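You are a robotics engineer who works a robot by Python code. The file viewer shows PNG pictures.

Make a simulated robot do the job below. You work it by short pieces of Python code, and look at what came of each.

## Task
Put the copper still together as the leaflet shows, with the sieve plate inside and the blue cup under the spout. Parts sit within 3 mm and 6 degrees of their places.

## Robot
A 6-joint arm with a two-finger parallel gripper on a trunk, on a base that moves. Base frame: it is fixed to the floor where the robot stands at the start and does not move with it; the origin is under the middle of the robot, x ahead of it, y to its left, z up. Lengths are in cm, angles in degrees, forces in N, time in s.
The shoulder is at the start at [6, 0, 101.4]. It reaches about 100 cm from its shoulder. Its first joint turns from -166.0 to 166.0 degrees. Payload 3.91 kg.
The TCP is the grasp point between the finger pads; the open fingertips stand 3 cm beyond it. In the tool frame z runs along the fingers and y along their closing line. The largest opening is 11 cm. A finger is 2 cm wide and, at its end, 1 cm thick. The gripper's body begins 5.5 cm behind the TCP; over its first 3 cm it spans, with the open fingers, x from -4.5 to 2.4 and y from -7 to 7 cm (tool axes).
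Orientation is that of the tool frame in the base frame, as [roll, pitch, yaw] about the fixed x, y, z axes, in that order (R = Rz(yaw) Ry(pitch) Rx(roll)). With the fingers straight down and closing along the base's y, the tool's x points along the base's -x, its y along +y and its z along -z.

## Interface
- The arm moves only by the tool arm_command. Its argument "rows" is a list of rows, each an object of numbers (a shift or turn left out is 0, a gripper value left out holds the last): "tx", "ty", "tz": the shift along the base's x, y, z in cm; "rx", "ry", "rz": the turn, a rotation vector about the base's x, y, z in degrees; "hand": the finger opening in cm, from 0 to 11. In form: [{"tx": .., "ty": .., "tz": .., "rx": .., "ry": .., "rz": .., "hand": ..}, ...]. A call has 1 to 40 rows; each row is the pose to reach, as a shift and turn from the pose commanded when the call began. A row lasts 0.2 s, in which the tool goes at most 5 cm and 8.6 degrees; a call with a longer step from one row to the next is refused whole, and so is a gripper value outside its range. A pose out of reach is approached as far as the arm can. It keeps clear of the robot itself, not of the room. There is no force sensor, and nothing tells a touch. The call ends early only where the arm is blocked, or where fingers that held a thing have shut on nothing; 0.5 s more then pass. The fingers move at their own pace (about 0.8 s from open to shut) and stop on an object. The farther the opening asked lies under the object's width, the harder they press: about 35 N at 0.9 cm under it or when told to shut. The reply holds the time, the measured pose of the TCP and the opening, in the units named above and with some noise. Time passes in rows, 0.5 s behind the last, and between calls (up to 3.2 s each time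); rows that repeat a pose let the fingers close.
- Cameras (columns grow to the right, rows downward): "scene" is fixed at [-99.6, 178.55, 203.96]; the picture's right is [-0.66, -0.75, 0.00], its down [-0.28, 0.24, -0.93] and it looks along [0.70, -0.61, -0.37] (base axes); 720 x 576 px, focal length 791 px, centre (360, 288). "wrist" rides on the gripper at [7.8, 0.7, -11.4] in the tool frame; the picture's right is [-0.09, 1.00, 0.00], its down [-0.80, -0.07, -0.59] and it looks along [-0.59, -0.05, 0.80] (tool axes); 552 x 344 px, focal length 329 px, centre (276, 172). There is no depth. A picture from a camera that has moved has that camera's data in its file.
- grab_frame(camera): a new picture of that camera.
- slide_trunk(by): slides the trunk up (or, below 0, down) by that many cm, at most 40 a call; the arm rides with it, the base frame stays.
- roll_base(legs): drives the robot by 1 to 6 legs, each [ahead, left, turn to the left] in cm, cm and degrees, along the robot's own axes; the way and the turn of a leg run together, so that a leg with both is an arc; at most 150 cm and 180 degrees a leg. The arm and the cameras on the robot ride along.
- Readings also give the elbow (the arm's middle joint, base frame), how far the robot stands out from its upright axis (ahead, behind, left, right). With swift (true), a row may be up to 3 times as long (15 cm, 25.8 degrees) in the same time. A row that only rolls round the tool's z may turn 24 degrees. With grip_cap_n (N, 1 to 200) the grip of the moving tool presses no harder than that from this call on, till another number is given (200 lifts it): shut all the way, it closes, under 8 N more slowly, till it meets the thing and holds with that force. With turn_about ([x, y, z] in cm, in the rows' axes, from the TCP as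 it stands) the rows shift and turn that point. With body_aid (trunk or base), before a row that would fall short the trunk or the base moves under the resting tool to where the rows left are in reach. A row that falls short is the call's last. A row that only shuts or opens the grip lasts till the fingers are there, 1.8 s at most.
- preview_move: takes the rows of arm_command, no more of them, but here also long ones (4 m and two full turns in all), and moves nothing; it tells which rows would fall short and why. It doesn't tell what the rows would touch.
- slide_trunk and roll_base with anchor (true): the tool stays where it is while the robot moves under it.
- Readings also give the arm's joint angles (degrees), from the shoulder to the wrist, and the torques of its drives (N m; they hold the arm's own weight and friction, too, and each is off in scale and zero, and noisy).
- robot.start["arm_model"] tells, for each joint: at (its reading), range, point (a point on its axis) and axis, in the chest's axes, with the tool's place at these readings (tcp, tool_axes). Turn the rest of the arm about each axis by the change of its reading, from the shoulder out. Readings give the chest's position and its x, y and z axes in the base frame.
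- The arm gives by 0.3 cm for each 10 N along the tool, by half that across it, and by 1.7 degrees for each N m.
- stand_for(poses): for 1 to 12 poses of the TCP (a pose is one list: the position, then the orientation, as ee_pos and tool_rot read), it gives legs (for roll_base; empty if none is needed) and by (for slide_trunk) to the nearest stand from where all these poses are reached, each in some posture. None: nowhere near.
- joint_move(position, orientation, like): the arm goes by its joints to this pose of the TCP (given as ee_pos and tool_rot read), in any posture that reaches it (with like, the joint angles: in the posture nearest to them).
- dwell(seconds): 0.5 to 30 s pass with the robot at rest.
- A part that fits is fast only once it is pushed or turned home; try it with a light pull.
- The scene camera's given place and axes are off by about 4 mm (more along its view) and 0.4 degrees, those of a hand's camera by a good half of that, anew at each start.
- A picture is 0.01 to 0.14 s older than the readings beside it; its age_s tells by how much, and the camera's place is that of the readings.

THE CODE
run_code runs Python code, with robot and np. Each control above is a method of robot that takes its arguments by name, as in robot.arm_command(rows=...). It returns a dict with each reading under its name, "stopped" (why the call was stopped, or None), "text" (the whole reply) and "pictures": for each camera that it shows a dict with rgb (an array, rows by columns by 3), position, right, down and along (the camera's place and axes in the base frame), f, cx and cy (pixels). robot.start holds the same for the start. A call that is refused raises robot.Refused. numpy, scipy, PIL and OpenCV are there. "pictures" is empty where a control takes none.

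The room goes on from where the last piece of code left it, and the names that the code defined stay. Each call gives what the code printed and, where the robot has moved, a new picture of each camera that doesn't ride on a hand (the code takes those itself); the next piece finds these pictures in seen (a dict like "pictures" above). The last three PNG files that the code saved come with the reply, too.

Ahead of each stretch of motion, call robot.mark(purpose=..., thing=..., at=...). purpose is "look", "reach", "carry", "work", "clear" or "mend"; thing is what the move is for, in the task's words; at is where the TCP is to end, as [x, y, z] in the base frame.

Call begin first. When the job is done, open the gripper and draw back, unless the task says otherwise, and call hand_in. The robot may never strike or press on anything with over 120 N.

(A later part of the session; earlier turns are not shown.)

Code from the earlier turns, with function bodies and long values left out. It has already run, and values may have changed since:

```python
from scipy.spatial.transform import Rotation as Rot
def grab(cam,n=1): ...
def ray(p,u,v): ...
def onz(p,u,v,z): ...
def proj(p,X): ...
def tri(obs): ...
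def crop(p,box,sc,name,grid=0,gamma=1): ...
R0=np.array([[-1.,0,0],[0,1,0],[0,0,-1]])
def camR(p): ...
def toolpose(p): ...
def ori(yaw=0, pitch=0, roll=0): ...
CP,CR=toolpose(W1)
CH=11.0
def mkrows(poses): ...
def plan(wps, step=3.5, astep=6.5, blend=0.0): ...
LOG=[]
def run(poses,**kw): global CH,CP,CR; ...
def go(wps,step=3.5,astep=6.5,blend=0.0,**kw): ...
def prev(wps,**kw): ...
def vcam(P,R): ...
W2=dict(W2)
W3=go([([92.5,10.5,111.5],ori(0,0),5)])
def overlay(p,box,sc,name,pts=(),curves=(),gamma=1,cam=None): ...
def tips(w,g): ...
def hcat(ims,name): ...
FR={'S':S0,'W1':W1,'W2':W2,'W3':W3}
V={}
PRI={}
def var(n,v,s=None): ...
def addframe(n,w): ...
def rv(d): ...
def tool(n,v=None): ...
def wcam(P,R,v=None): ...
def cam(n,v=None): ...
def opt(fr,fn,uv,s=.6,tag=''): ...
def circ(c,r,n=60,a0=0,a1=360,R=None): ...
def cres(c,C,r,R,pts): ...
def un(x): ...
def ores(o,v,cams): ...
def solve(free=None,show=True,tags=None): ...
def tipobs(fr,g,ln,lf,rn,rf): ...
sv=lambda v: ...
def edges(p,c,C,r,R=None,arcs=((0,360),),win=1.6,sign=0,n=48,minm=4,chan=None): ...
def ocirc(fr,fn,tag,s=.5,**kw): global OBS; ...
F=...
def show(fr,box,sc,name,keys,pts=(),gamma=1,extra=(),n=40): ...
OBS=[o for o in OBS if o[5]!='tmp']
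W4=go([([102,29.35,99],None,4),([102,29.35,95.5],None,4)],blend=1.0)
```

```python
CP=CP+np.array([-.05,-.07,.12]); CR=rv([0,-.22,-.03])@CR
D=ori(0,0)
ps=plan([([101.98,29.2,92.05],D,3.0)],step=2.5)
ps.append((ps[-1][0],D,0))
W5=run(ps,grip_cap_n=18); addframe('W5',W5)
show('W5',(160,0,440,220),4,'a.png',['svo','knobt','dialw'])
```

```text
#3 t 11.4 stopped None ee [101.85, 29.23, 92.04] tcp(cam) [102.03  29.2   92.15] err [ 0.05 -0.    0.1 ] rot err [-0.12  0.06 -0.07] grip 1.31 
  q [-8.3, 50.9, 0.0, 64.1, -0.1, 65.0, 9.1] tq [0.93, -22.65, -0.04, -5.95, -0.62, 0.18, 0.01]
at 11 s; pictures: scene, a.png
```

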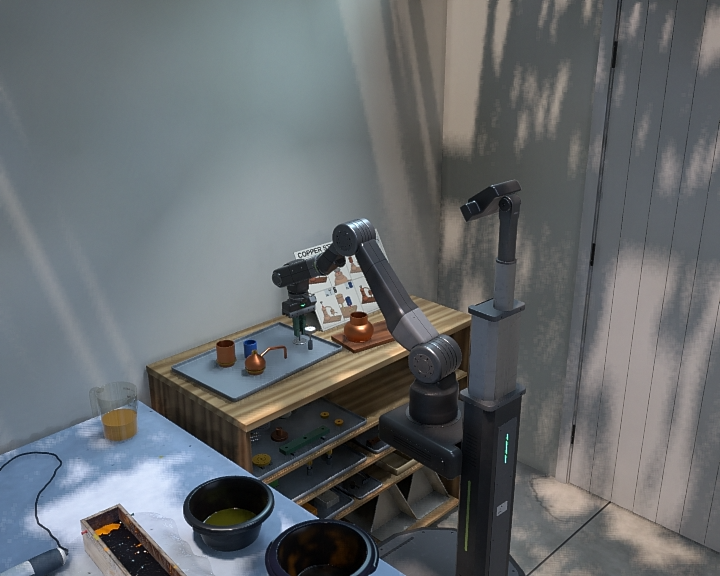

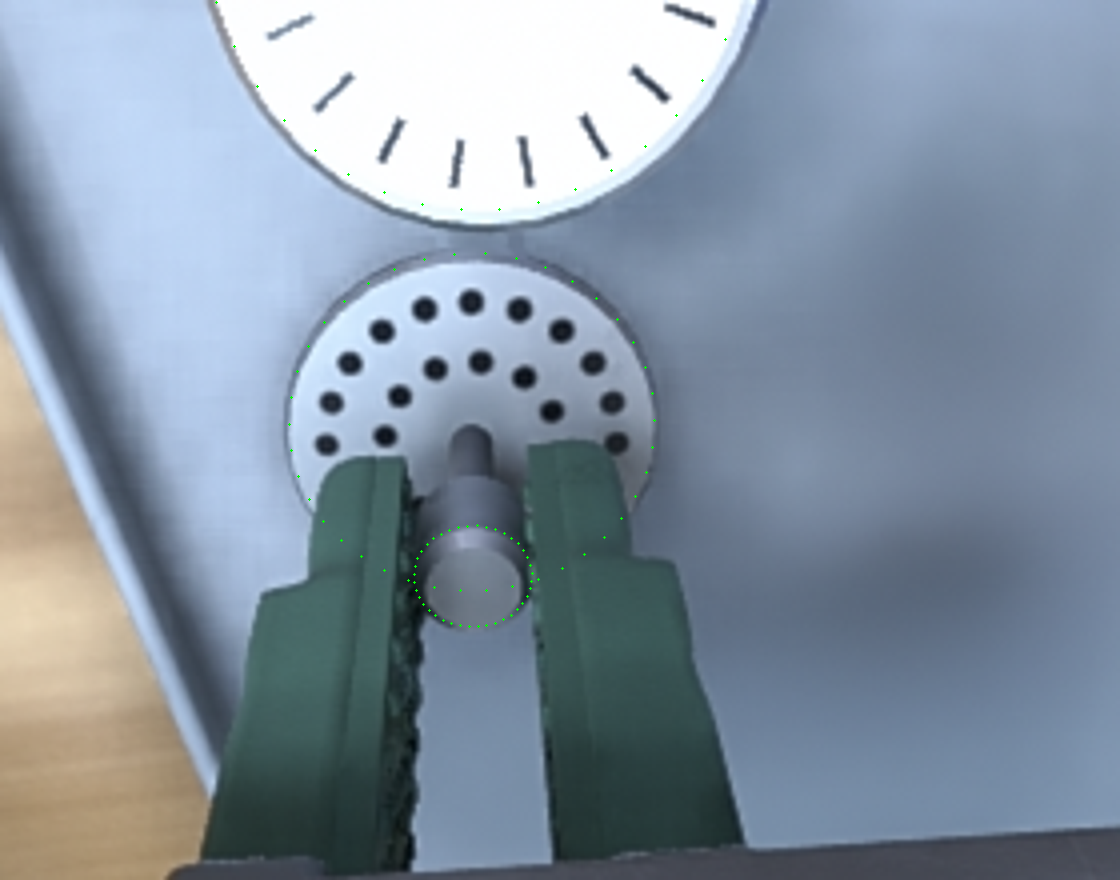

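```python
def run(poses,**kw):
    global CP,CR,CH
    r=robot.arm_command(rows=mkrows(poses),**kw)
    CP,CR=poses[-1][0].copy(),poses[-1][1].copy()
    for q in poses:
        if q[2] is not None: CH=q[2]
    w=grab('wrist',6); w['grip']=r['grip_width']; w['tq']=r['joint torques']; w['q']=r['joint angles']; w['cmd']=CP.copy(); w['cmdR']=CR.copy(); w['ee']=np.array(r['ee_pos']); w['eR']=Rot.from_euler('xyz',r['tool_rot'],degrees=True).as_matrix(); w['r']={k:v for k,v in r.items() if k!='pictures'}
    P,R=toolpose(w); LOG.append(w)
    print('t',r['time_s'],'stopped',r['stopped'],'cmd',CP,'ee err',w['ee']-CP,'cam err',P-CP,'rot err',Rot.from_matrix(R@CR.T).as_rotvec(degrees=True),Rot.from_matrix(w['eR']@CR.T).as_rotvec(degrees=True),'grip',r['grip_width'],'\n  q',r['joint angles'],'tq',r['joint torques'],'chest',r['chest position'])
    if r['stopped']: print(r['text'])
    return w
def addframe(n,w,wc=.5):
    FR[n]=w; P,R=toolpose(w)
    if 'cmdR' in w:
        P=wc*w['cmd']+(1-wc)*(P+w['ee'])/2
        e=Rot.from_matrix(R@w['cmdR'].T).as_rotvec(degrees=True)
        if 'eR' in w: e=(e+Rot.from_matrix(w['eR']@w['cmdR'].T).as_rotvec(degrees=True))/2
        R=rv((1-wc)*e)@w['cmdR']
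    w['tp']=(P,R); var('f'+n,np.zeros(6),[.035]*3+[.06]*3)
off=np.array([-.05,-.07,.12]); ro=rv([0,-.22,-.03])
for n,w,c,R,ee in[('W2',W2,W2['cmd']+off,ro@ori(0,21),[87.98,-.13,119.96]),('W3',W3,W3['cmd']+off,ro@D,[92.39,10.47,111.55]),('W4',W4,W4['cmd']+off,ro@D,[102.02,29.33,95.65]),('W5',W5,W5['cmd'],D,[101.85,29.23,92.04])]:
    w['cmd']=c; w['cmdR']=R; w['ee']=np.array(ee); addframe(n,w)
PRI['fW1']=(np.zeros(6),np.array([.07]*3+[.1]*3))
for it in range(2):
    ocirc('W5',F['dialw'],'dialw',sign=-1,win=3,arcs=[(-90,-10)])
    solve(show=it==1 and ['mount','knob','svz','svr','pot','ledge','dial','fW1','fW2','fW3','fW4','fW5','sock'],tags=['W5'])
robot.mark(purpose='carry',thing='sieve plate',at=[93.27,12.5,99.5])
px,py=V['pot'][:2]
W6=go([([101.98,29.0,101.5],D,None),([px+.5,py+1,105.5],D,None),([px,py,102.9],D,None)],blend=.9); addframe('W6',W6)
show('W6',(160,0,440,220),4,'a.png',['poti','poto'])
```

```text
mount [ 0.15 -0.1   0.03 -0.02  0.2   0.17] +- [0.05 0.04 0.07 0.11 0.13 0.1 ]
fW1 [ 0.01  0.01  0.03 -0.02  0.   -0.02] +- [0.05 0.04 0.05 0.08 0.09 0.08]
fW2 [-0.04  0.02 -0.01  0.02  0.05  0.03] +- [0.04 0.03 0.03 0.06 0.06 0.06]
fW3 [ 0.04 -0.04 -0.   -0.02 -0.02 -0.  ] +- [0.03 0.03 0.03 0.05 0.06 0.05]
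dial [95.13 29.85 94.  ] +- [0.05 0.03 0.13]
sock [ 94.26  -0.49 102.28] +- [0.08 0.05 0.11]
knob [102.02  29.23  90.52] +- [0.07 0.03 0.13]
pot [93.29 12.5  96.45] +- [0.07 0.04 0.15]
svz [86.76] +- [0.14]
ledge [93.91  2.24] +- [0.16 0.03]
svr [2.52] +- [0.02]
fW4 [-0.02  0.02 -0.   -0.   -0.03 -0.  ] +- [0.03 0.03 0.03 0.06 0.06 0.06]
fW5 [ 0.01 -0.01  0.    0.    0.    0.  ] +- [0.03 0.03 0.03 0.06 0.06 0.06]
rms [('W5', 'dialw', 0.15)]
t 14.0 stopped None cmd [ 93.29  12.5  102.9 ] ee err [-0.23  0.13  0.04] cam err [-0.1   0.05  0.11] rot err [-0.04  0.07 -0.02] [0. 0. 0.] grip 1.3 
  q [8.3, 35.4, 0.0, 72.6, -0.1, 72.0, -7.6] tq [0.73, -19.37, -0.08, -7.97, -0.96, 0.17, 0.03] chest [34.89, 26.03, 101.44]
at 14 s; pictures: scene, a.png
```

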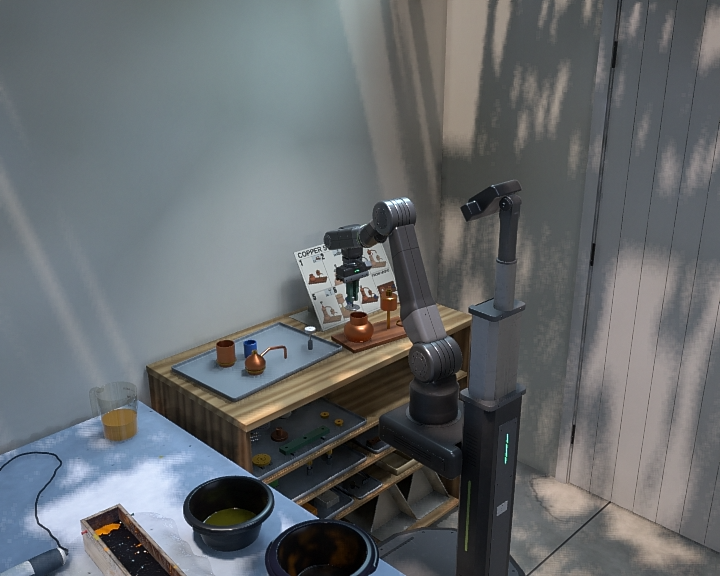

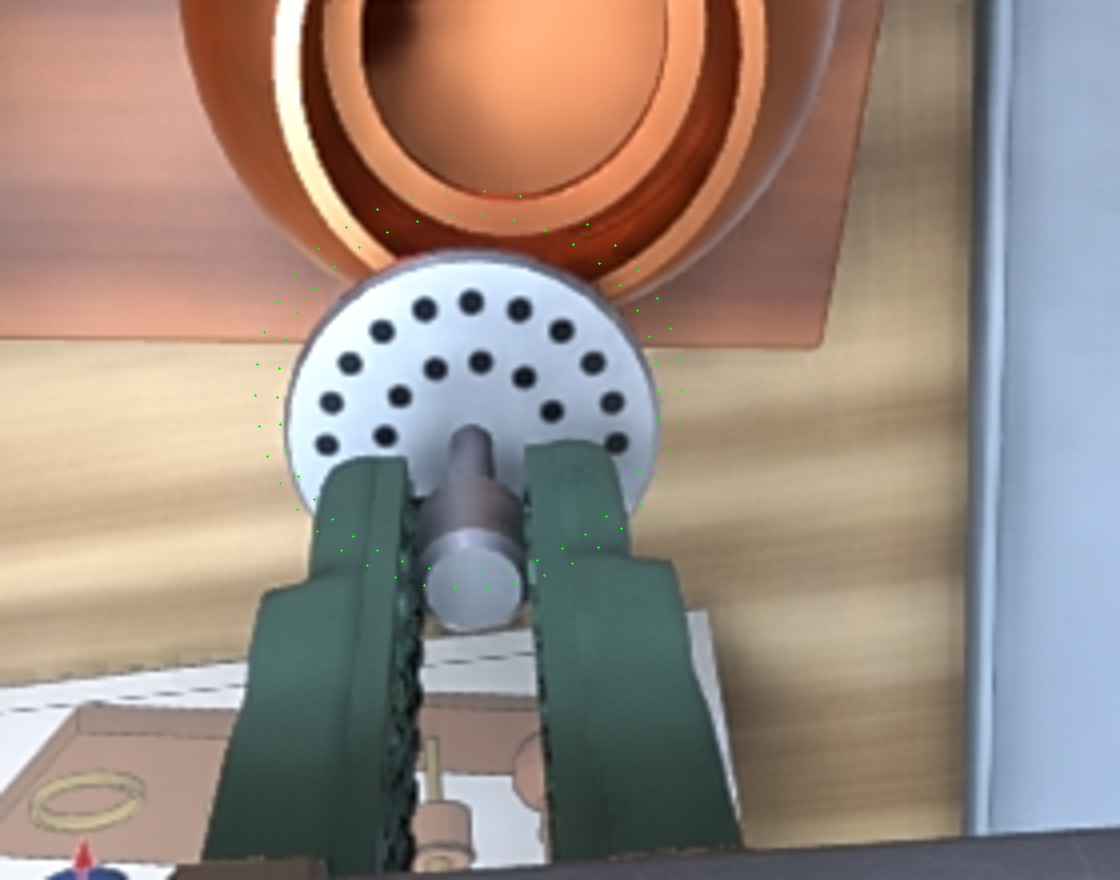

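```python
S6=grab('scene',12); FR['S6']=S6
crop(S6,(320,275,420,360),12,'a.png')
crop(W6,(0,0,552,260),2.8,'b.png')
crop(W4,(0,0,160,60),6,'c.png')
print(onz(cam('W6'),160+821/4,348/4,87.55),V['bFL'])
```

```text
[96.58 19.75 87.55] [99.75 19.89 87.6 ]
at 14 s; pictures: a.png, b.png, c.png
```

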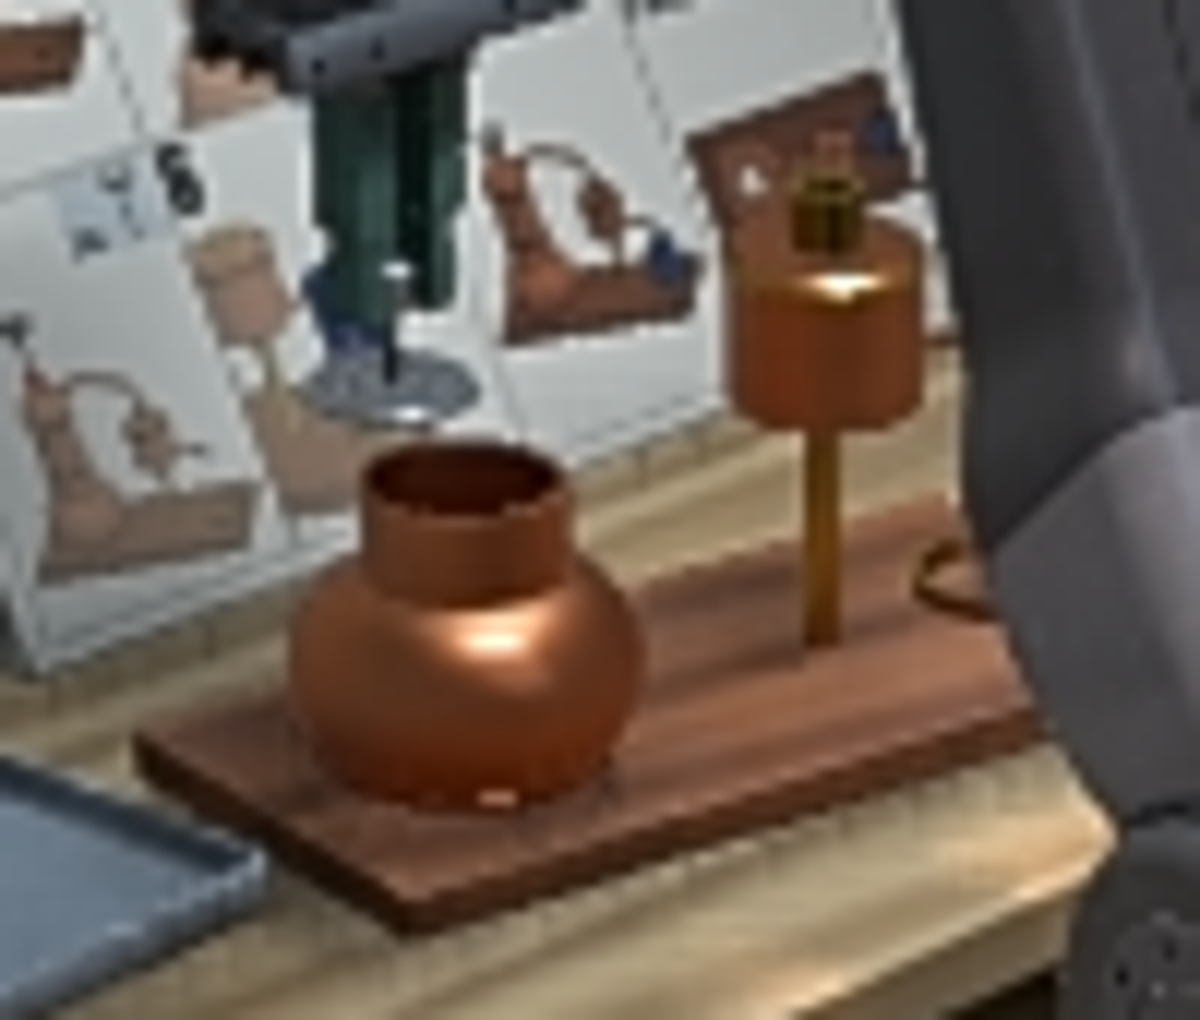

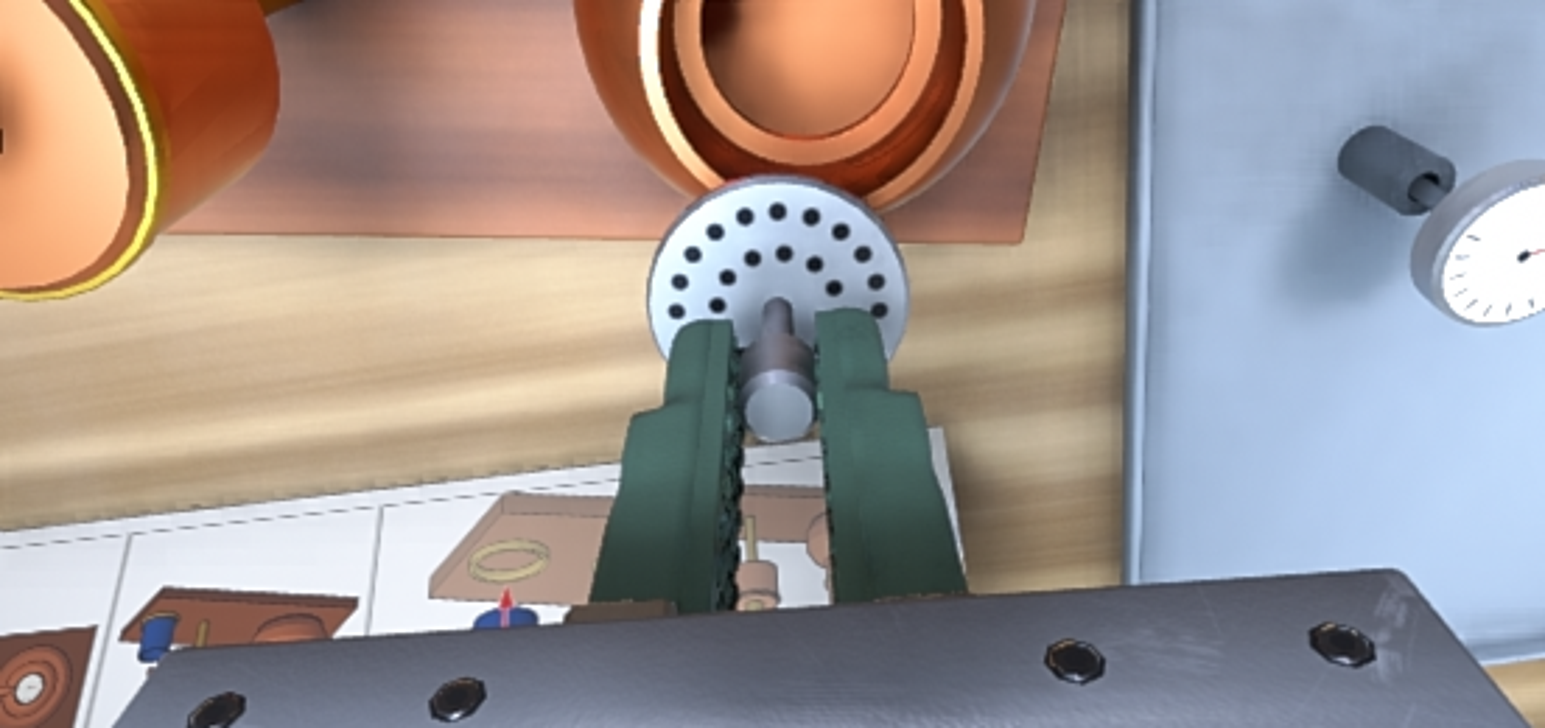

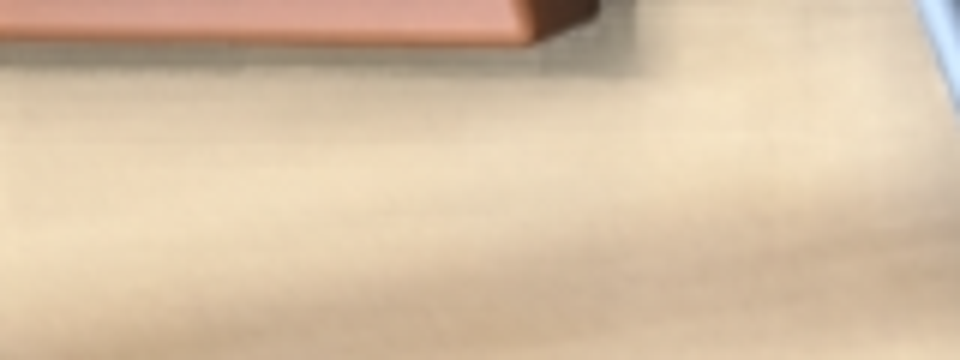

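```python
var('B1',[89.0,13.6,-10])
def mv(v,X,k='B1'):
    b=v[k]; X=np.array(X,float); return rv([0,0,b[2]])@(X-np.r_[v['pot'][:2],0])+np.r_[b[:2],0]
def moved(name,k='B1'):
    f=F[name]
    return lambda v:(mv(v,f(v)[0],k),f(v)[1])
for n in('poti','poto','ledo','ledi','socki','socko','ringi','ringo'): F[n+'1']=moved(n)
mp=lambda n,k='B1':(lambda v:mv(v,v[n],k))
opt('W6',mp('bFL'),(365.3,87.1),.7,'bFL'); opt('W4',mp('bFL'),(88.8,7.6),1,'bFL')
opt('S6',mp('bFL'),(320+130/12,275+733/12),.6,'bFL'); opt('S6',mp('bNL'),(320+408/12,275+901/12),.6,'bNL')
opt('S6',mp('pot'),(320+467/12,275+477/12),.6,'pot'); opt('S6',mp('sock'),(320+827/12,275+185/12),.6,'sock')
opt('W6','dial',(1523/2.8,257/2.8),.6); opt('W6','leafL',(160+706/4,610/4),.8)
solve(show=['B1'],tags=['W6','S6'])
var('svh',[0,0]); 
def inhand(fr,v,x): P,R=tool(fr,v); return P+R@np.asarray(x)
def svheld(fr): return lambda v:(inhand(fr,v,np.r_[v['svh'],tool('W5',v)[0][2]-v['svz'][0]]),v['svr'][0])
F['svh']=svheld('W6')
for it in range(2):
    ocirc('W6',F['poti1'],'poti',sign=1,arcs=[(-110,-40),(30,110)],chan=[.6,.4,0],win=2)
    ocirc('W6',F['ledo1'],'ledo',sign=-1,arcs=[(-100,100)],chan=[0,.6,.4],win=2)
    ocirc('W6',F['svh'],'svh',sign=-1,arcs=[(90,270)],win=2)
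    solve(show=it==1 and ['mount','B1','svh','pot','ledge','svz','fW6','dial'],tags=['W6','S6'])
show('W6',(160,0,440,220),4,'a.png',['poti1','poto1','ledo1','svh'])
print(mv(V,V['sock']),mv(V,V['ring']))
```

```text
B1 [ 88.82  13.56 -10.01] +- [0.13 0.12 0.82]
rms [('W6', 'bFL', 0.31), ('S6', 'bFL', 0.32), ('S6', 'bNL', 0.19), ('S6', 'pot', 0.22), ('S6', 'sock', 0.1), ('W6', 'dial', 0.46), ('W6', 'leafL', 0.4)]
mount [ 0.13 -0.09  0.04  0.01  0.25  0.15] +- [0.05 0.03 0.07 0.11 0.13 0.1 ]
dial [95.17 29.84 93.91] +- [0.05 0.03 0.11]
pot [93.34 12.48 96.37] +- [0.07 0.03 0.13]
svz [86.68] +- [0.13]
ledge [93.78  2.25] +- [0.14 0.03]
fW6 [-0.05  0.01  0.01  0.    0.02  0.03] +- [0.04 0.03 0.03 0.06 0.06 0.06]
B1 [88.87 13.55 -9.98] +- [0.06 0.04 0.42]
svh [-0.1  -0.01] +- [0.06 0.02]
rms [('W6', 'bFL', 0.34), ('S6', 'bFL', 0.33), ('S6', 'bNL', 0.19), ('S6', 'pot', 0.24), ('S6', 'sock', 0.1), ('W6', 'dial', 0.42), ('W6', 'leafL', 0.44), ('W6', 'poti', 0.22), ('W6', 'ledo', 0.55), ('W6', 'svh', 0.13)]
[ 87.54   0.6  102.26] [86.8  -6.07 88.5 ]
at 14 s; pictures: a.png
```

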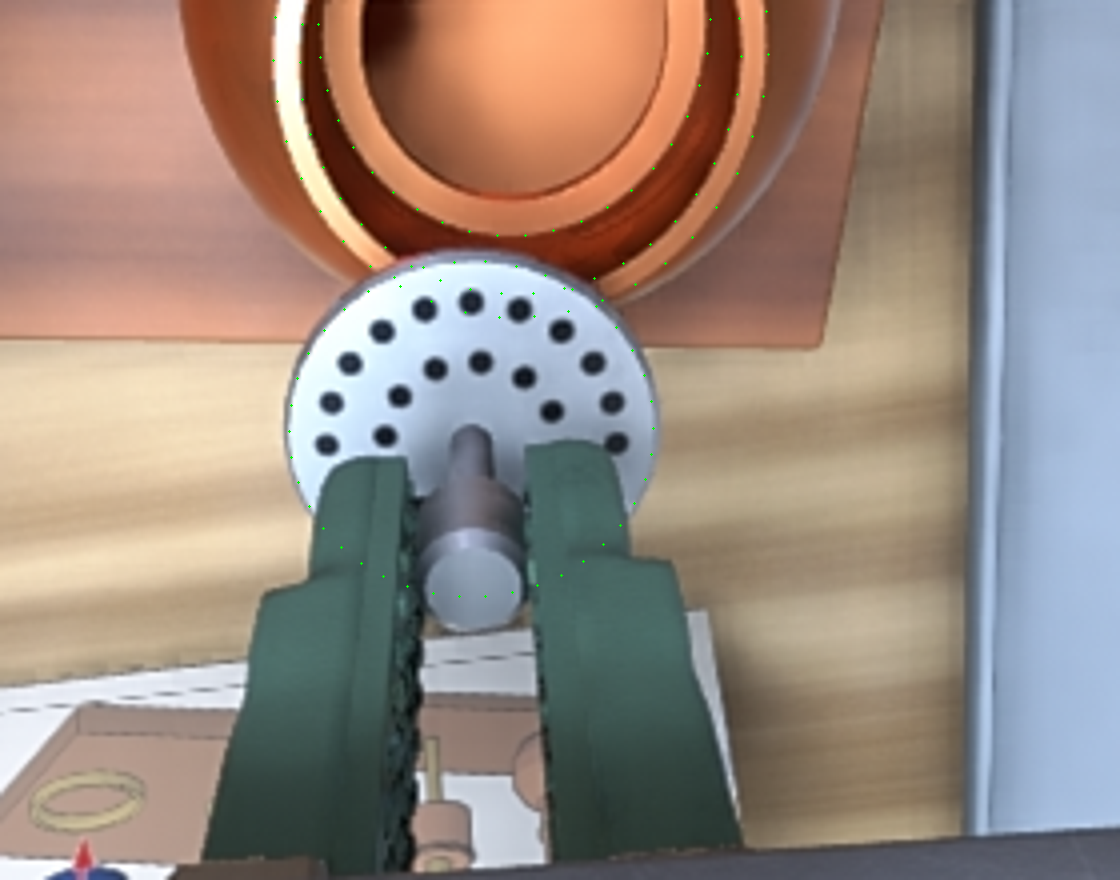

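```python
robot.mark(purpose='carry',thing='sieve plate',at=[88.8,13.55,99.5])
W7=go([([88.82,13.54,102.6],D,None)],step=2.5); addframe('W7',W7)
for it in range(2):
    ocirc('W7',F['poti1'],'poti',sign=1,arcs=[(110,250)],chan=[.6,.4,0],win=2)
    ocirc('W7',F['poto1'],'poto',sign=-1,arcs=[(110,250)],chan=[.6,.4,0],win=2)
    solve(show=it==1 and ['mount','B1','svh','pot','ledge','svz','fW7'],tags=['W7'])
print(tool('W7')[0],svheld('W7')(V),svheld('W7')(V)[0][:2]-V['B1'][:2])
show('W7',(160,0,440,220),4,'a.png',['poti1','poto1'])
```

```text
t 15.0 stopped None cmd [ 88.82  13.54 102.6 ] ee err [-0.05  0.01 -0.11] cam err [ 0.05  0.01 -0.01] rot err [-0.15  0.07 -0.15] [-0.1 -0.   0. ] grip 1.3 
  q [7.7, 30.5, 0.0, 81.1, -0.1, 68.4, -7.0] tq [0.93, -17.77, -0.06, -7.18, -0.86, 0.14, 0.0] chest [34.94, 26.03, 101.48]
mount [ 0.13 -0.09  0.04  0.03  0.25  0.16] +- [0.05 0.03 0.07 0.11 0.13 0.1 ]
pot [93.34 12.48 96.31] +- [0.07 0.03 0.12]
svz [86.65] +- [0.13]
ledge [93.73  2.26] +- [0.14 0.03]
B1 [ 88.83  13.52 -10.04] +- [0.06 0.03 0.42]
svh [-0.12 -0.01] +- [0.06 0.02]
fW7 [ 0.04  0.03  0.01  0.01 -0.01  0.  ] +- [0.03 0.03 0.03 0.06 0.06 0.06]
rms [('W7', 'poti', 0.21), ('W7', 'poto', 0.15)]
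[ 88.86  13.58 102.58] (array([88.98, 13.57, 97.15]), np.float64(2.5315691273309344)) [0.15 0.04]
at 15 s; pictures: scene, a.png
```

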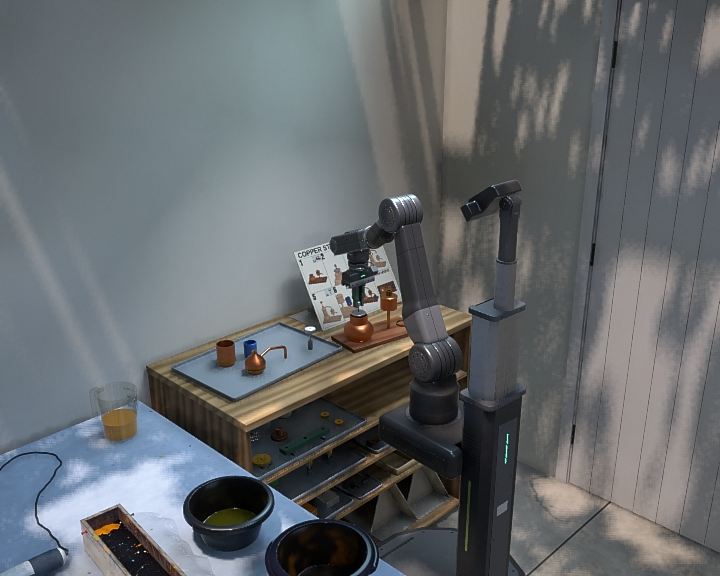

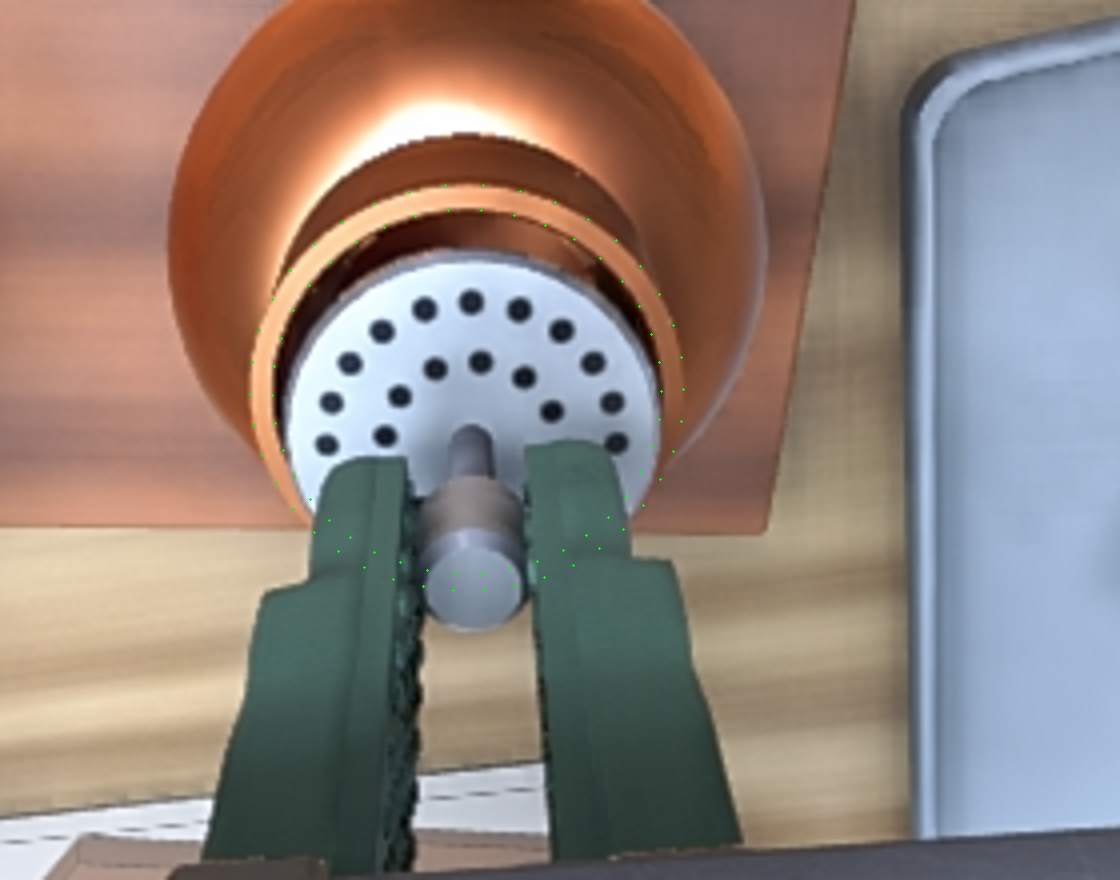

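```python
W8=run([(np.array([88.69,13.5,z]),D,None) for z in(102.35,101.7,100.9,100.15,99.7,99.45)]); addframe('W8',W8,.2)
for it in range(2):
    ocirc('W8',F['poto1'],'poto',sign=-1,arcs=[(110,250)],chan=[.6,.4,0],win=2)
    solve(free=['fW8'],show=it==1,tags=['W8'])
print(tool('W8')[0],svheld('W8')(V))
F['svh']=svheld('W8')
show('W8',(160,0,440,220),4,'a.png',['poti1','poto1','svh'])
```

```text
t 16.4 stopped None cmd [88.69 13.5  99.45] ee err [-0.11  0.04  0.01] cam err [0.04 0.03 0.12] rot err [-0.07 -0.04 -0.03] [ 0.  -0.1  0. ] grip 1.3 
  q [7.9, 32.3, 0.0, 83.7, 0.0, 63.8, -7.1] tq [2.46, -14.62, -0.01, -4.34, -0.71, 0.52, -0.02] chest [34.95, 26.04, 101.49]
fW8 [ 0.02 -0.01  0.01 -0.   -0.   -0.  ] +- [0.01 0.01 0.03 0.06 0.06 0.06]
rms [('W8', 'poto', 0.17)]
[88.68 13.52 99.51] (array([88.81, 13.51, 94.08]), np.float64(2.5315691273309344))
at 16 s; pictures: scene, a.png
```

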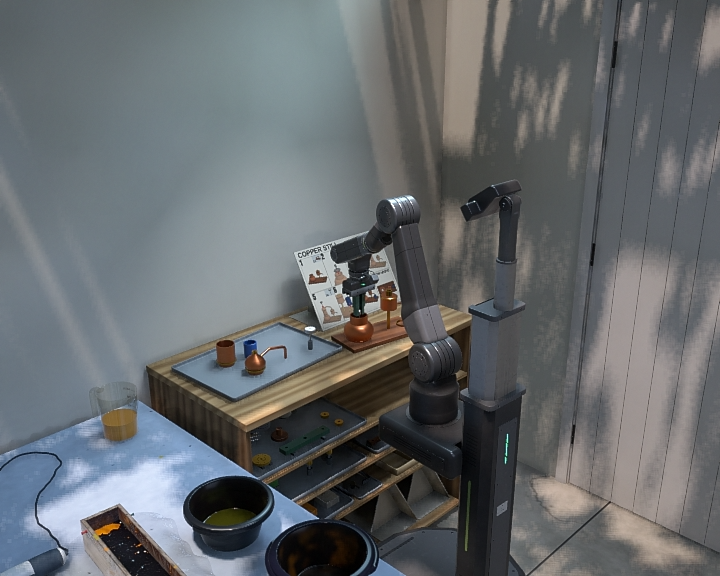

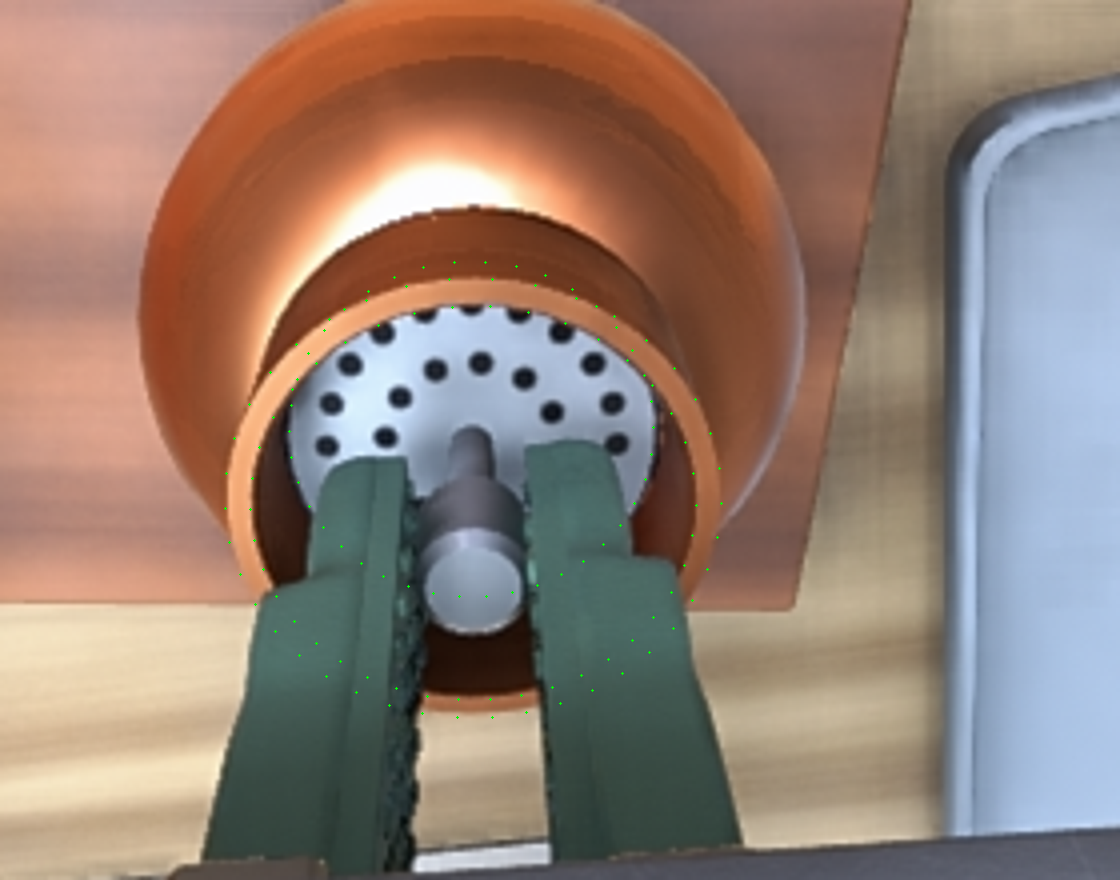

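```python
robot.mark(purpose='clear',thing='sieve plate',at=[88.7,13.5,105])
ps=[(CP.copy(),D,2.5)]+plan([([88.69,13.5,105],D,2.5)],step=3)
W9=run(ps); addframe('W9',W9)
var('svp',[88.81,13.51,94.1]); F['svp']=lambda v:(v['svp'],v['svr'][0])
F['knobp']=lambda v:(v['svp']+[0,0,v['knob'][2]-v['svz'][0]],.56)
S9=grab('scene',10); FR['S9']=S9
for it in range(2):
    ocirc('W9',F['poti1'],'poti',sign=1,arcs=[(70,290),(-15,15)],chan=[1,0,-1],win=2)
    ocirc('W9',F['poto1'],'poto',sign=-1,arcs=[(110,250)],chan=[.6,.4,0],win=2)
    solve(show=it==1 and ['mount','B1','pot','potr','fW9'],tags=['W9'])
show('W9',(160,0,440,220),4,'a.png',['poti1','svp','knobp'])
show('W9',(0,0,552,260),2.6,'b.png',['socki1','socko1'],[mv(V,V['bFL']),V['dial']])
c=cam('S')
for n,b,t in[('col',(226,364.4),(225.6,343.5)),('helm',(255.2,371.9),(254.5,351)),('cup',(250.6,357),(250.2,342.3))]:
    X=onz(c,*b,86.25); zz=min(np.arange(86,100,.02),key=lambda z:abs(proj(c,[X[0],X[1],z])[1]-t[1])); print(n,X,zz,onz(c,*t,zz))
```

```text
t 18.7 stopped None cmd [ 88.69  13.5  105.  ] ee err [-0.19 -0.05 -0.15] cam err [-0.04  0.02 -0.15] rot err [-0.05  0.21 -0.15] [0.  0.1 0. ] grip 2.52 
  q [7.9, 28.8, 0.0, 79.5, 0.0, 71.8, -7.1] tq [1.22, -16.95, -0.2, -7.34, -0.97, 0.0, 0.07] chest [34.94, 26.03, 101.48]
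mount [ 0.12 -0.08  0.04  0.04  0.28  0.18] +- [0.05 0.03 0.07 0.1  0.12 0.1 ]
pot [93.35 12.48 96.28] +- [0.07 0.03 0.12]
potr [2.78 3.11] +- [0.01 0.02]
B1 [ 88.84  13.52 -10.06] +- [0.06 0.02 0.41]
fW9 [-0.03 -0.   -0.   -0.    0.01  0.  ] +- [0.02 0.02 0.03 0.06 0.06 0.06]
rms [('W9', 'poti', 0.31), ('W9', 'poto', 0.16)]
col [104.56  57.76  86.25] 93.81999999999844 [104.32  57.48  93.82]
helm [93.73 53.65 86.25] 93.69999999999847 [93.62 53.52 93.7 ]
cup [103.72  48.65  86.25] 91.67999999999887 [103.61  48.54  91.68]
at 19 s; pictures: scene, a.png, b.png
```

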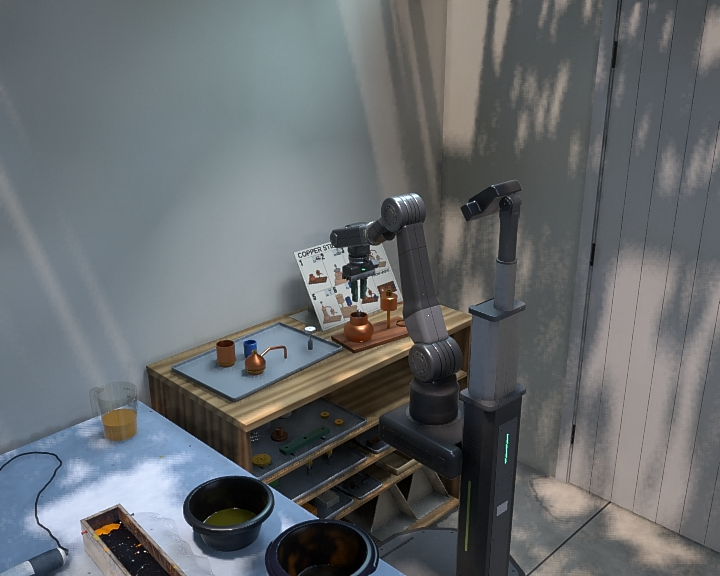

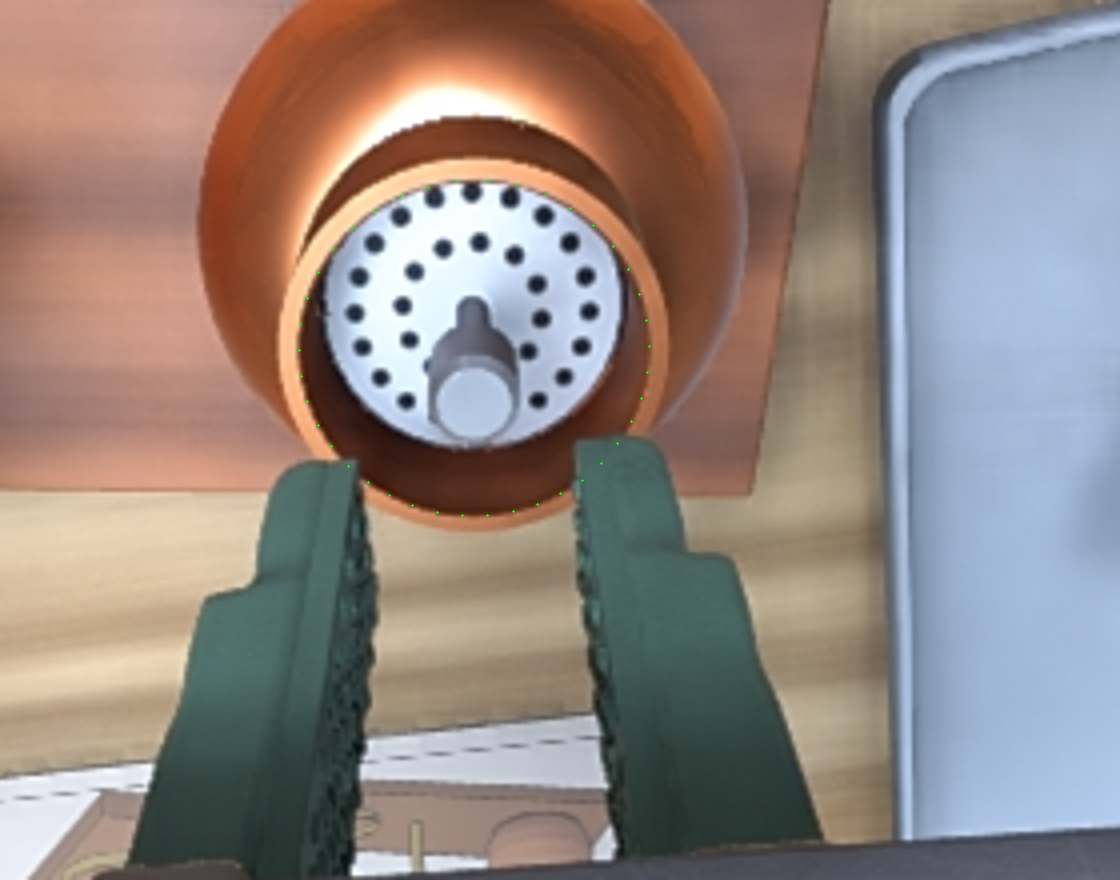

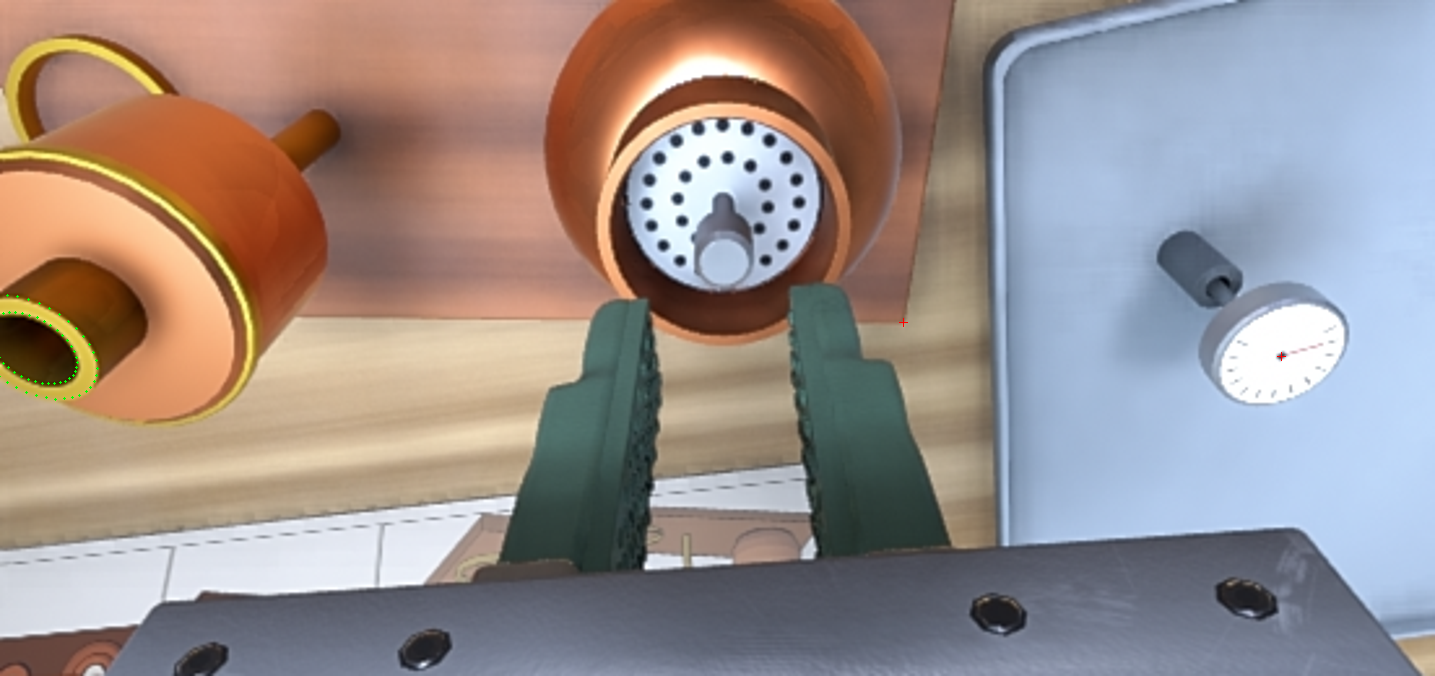

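```python
opt('W9',mp('bFL'),(160+752/4,496/4),.7,'bFL'); opt('W9','dial',(1282/2.6,356/2.6),.6)
ocirc('W9',F['socki1'],'socki',sign=1,chan=[.3,.7,0],win=2.5); ocirc('W9',F['socko1'],'socko',sign=-1,chan=[0,1,-1],win=2.5)
ocirc('W9',F['ringi1'],'ringi',sign=1,arcs=[(150,290)],chan=[0,1,-.5],win=2.2); ocirc('W9',F['ringo1'],'ringo',sign=-1,arcs=[(150,290)],chan=[0,1,-.5],win=2.2)
solve(show=['mount','B1','pot','sock','sockr','ring','ringr','dial'],tags=['W9'])
print(mv(V,V['sock']),mv(V,V['ring']))
robot.mark(purpose='reach',thing='copper column',at=[104.4,57.6,93])
W10=go([([93,44,104],D,5.5)],step=4.2); addframe('W10',W10)
crop(W10,(0,0,552,260),2.8,'a.png')
```

```text
mount [ 0.12 -0.08  0.03  0.03  0.3   0.2 ] +- [0.05 0.03 0.07 0.1  0.12 0.09]
dial [95.17 29.85 93.87] +- [0.05 0.03 0.1 ]
sock [ 94.26  -0.52 102.25] +- [0.07 0.04 0.09]
pot [93.34 12.48 96.3 ] +- [0.06 0.03 0.11]
sockr [0.77 1.11] +- [0.01 0.01]
ring [94.71 -7.27 88.4 ] +- [0.11 0.1  0.18]
ringr [2.41 2.74] +- [0.04 0.04]
B1 [88.83 13.52 -9.83] +- [0.05 0.02 0.1 ]
rms [('W9', 'poti', 0.31), ('W9', 'poto', 0.16), ('W9', 'bFL', 0.19), ('W9', 'dial', 0.18), ('W9', 'socki', 0.19), ('W9', 'socko', 0.23), ('W9', 'ringi', 0.12), ('W9', 'ringo', 0.59)]
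[ 87.53   0.56 102.25] [86.81 -6.17 88.4 ]
t 21.7 stopped None cmd [ 93.  44. 104.] ee err [ 0.    0.26 -0.17] cam err [-0.    0.19 -0.08] rot err [-0.11  0.26 -0.11] [ 0.   0.3 -0.1] grip 5.51 
  q [-25.1, 36.4, 0.0, 69.3, 0.1, 74.4, 25.9] tq [1.27, -19.73, -0.16, -8.09, -0.88, 0.1, -0.03] chest [34.89, 26.08, 101.37]
at 22 s; pictures: scene, a.png
```

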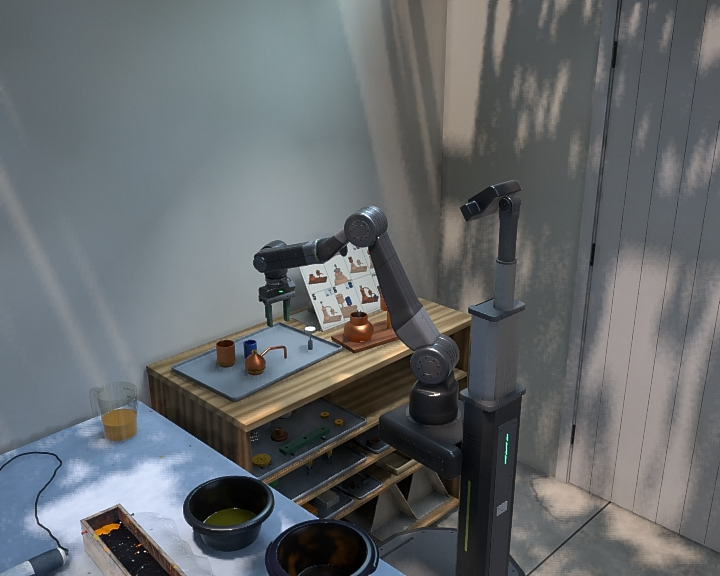

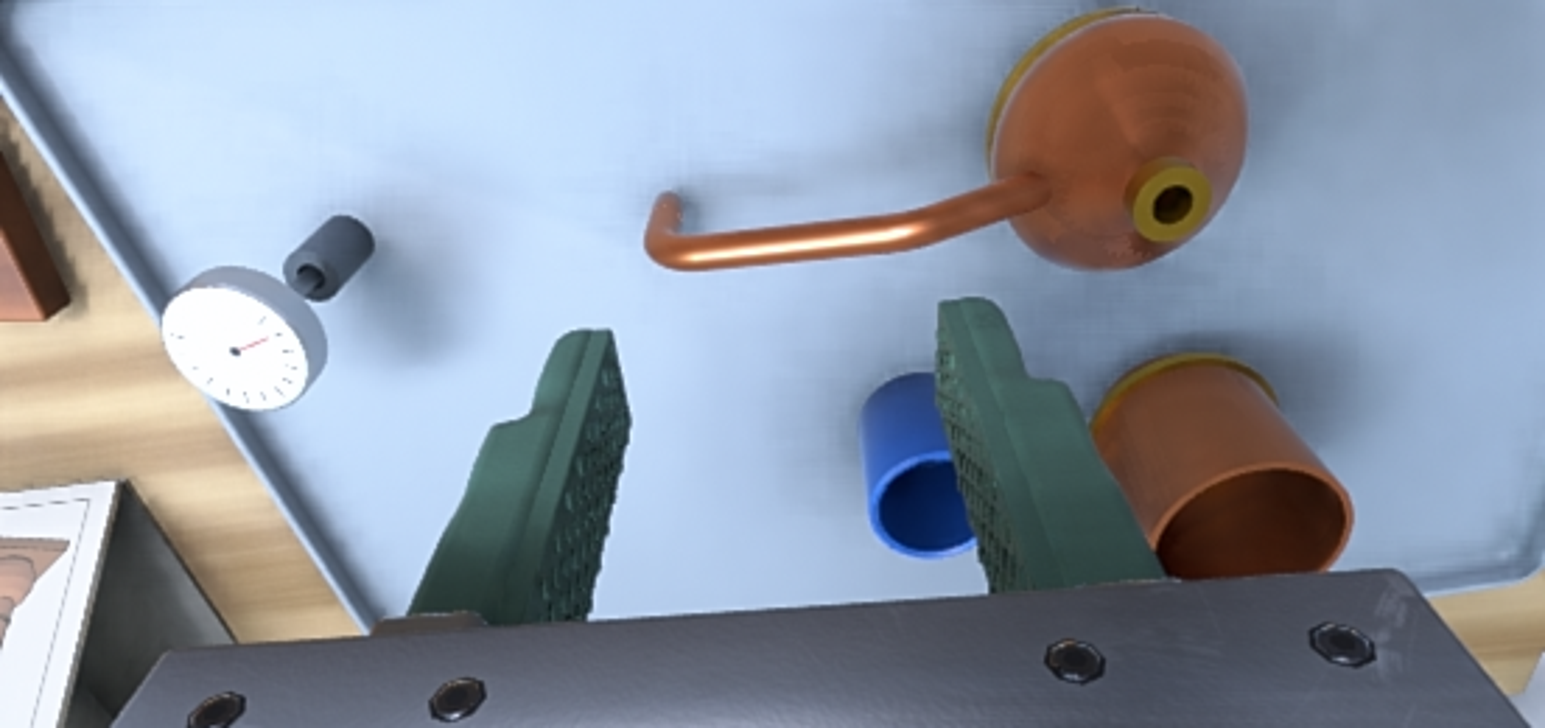

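```python
PRI['fW10']=(np.zeros(6),np.array([.07]*3+[.1]*3))
opt('W10','dial',(235.5/2.8,351.5/2.8),.6); opt('W10','leafL',(118/2.8,480/2.8),.9)
var('col',[104.3,57.5,93.8]); var('colr',[2.78,3.1]); var('helm',[93.6,53.5,93.7]); var('helmr',[.45,.88]); var('cup',[103.6,48.55,91.7]); var('cupr',[1.85,2.2])
F.update(coli=lambda v:(v['col'],v['colr'][0]),colo=lambda v:(v['col'],v['colr'][1]),hi=lambda v:(v['helm'],v['helmr'][0]),ho=lambda v:(v['helm'],v['helmr'][1]),cupi=lambda v:(v['cup'],v['cupr'][0]),cupo=lambda v:(v['cup'],v['cupr'][1]))
opt('S','col',(225.6,343.5));opt('S','helm',(254.5,351));opt('S','cup',(250.2,342.3))
opt('W10','helm',(1172.5/2.8,205/2.8),1.5,'tmp');opt('W10','col',(1250/2.8,534/2.8),3,'tmp');opt('W10','cup',(931/2.8,507/2.8),3,'tmp')
solve(free=['col','helm','cup','fW10'],tags=['W10'])
show('W10',(290,0,500,220),5,'a.png',['coli','colo','hi','ho','cupi','cupo'])
crop(W10,(220,0,460,110),6.5,'b.png')
```

```text
fW10 [ 0.01  0.08 -0.04  0.05  0.01 -0.02] +- [0.05 0.06 0.06 0.09 0.1  0.09]
col [104.06  57.57  93.87] +- [0.3  0.17 0.23]
helm [93.5  53.58 93.76] +- [0.13 0.11 0.2 ]
cup [103.92  48.31  91.48] +- [0.38 0.22 0.31]
rms [('W10', 'dial', 0.33), ('W10', 'leafL', 0.41), ('W10', 'tmp', 0.04), ('W10', 'tmp', 1.21), ('W10', 'tmp', 0.42)]
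at 22 s; pictures: a.png, b.png
```

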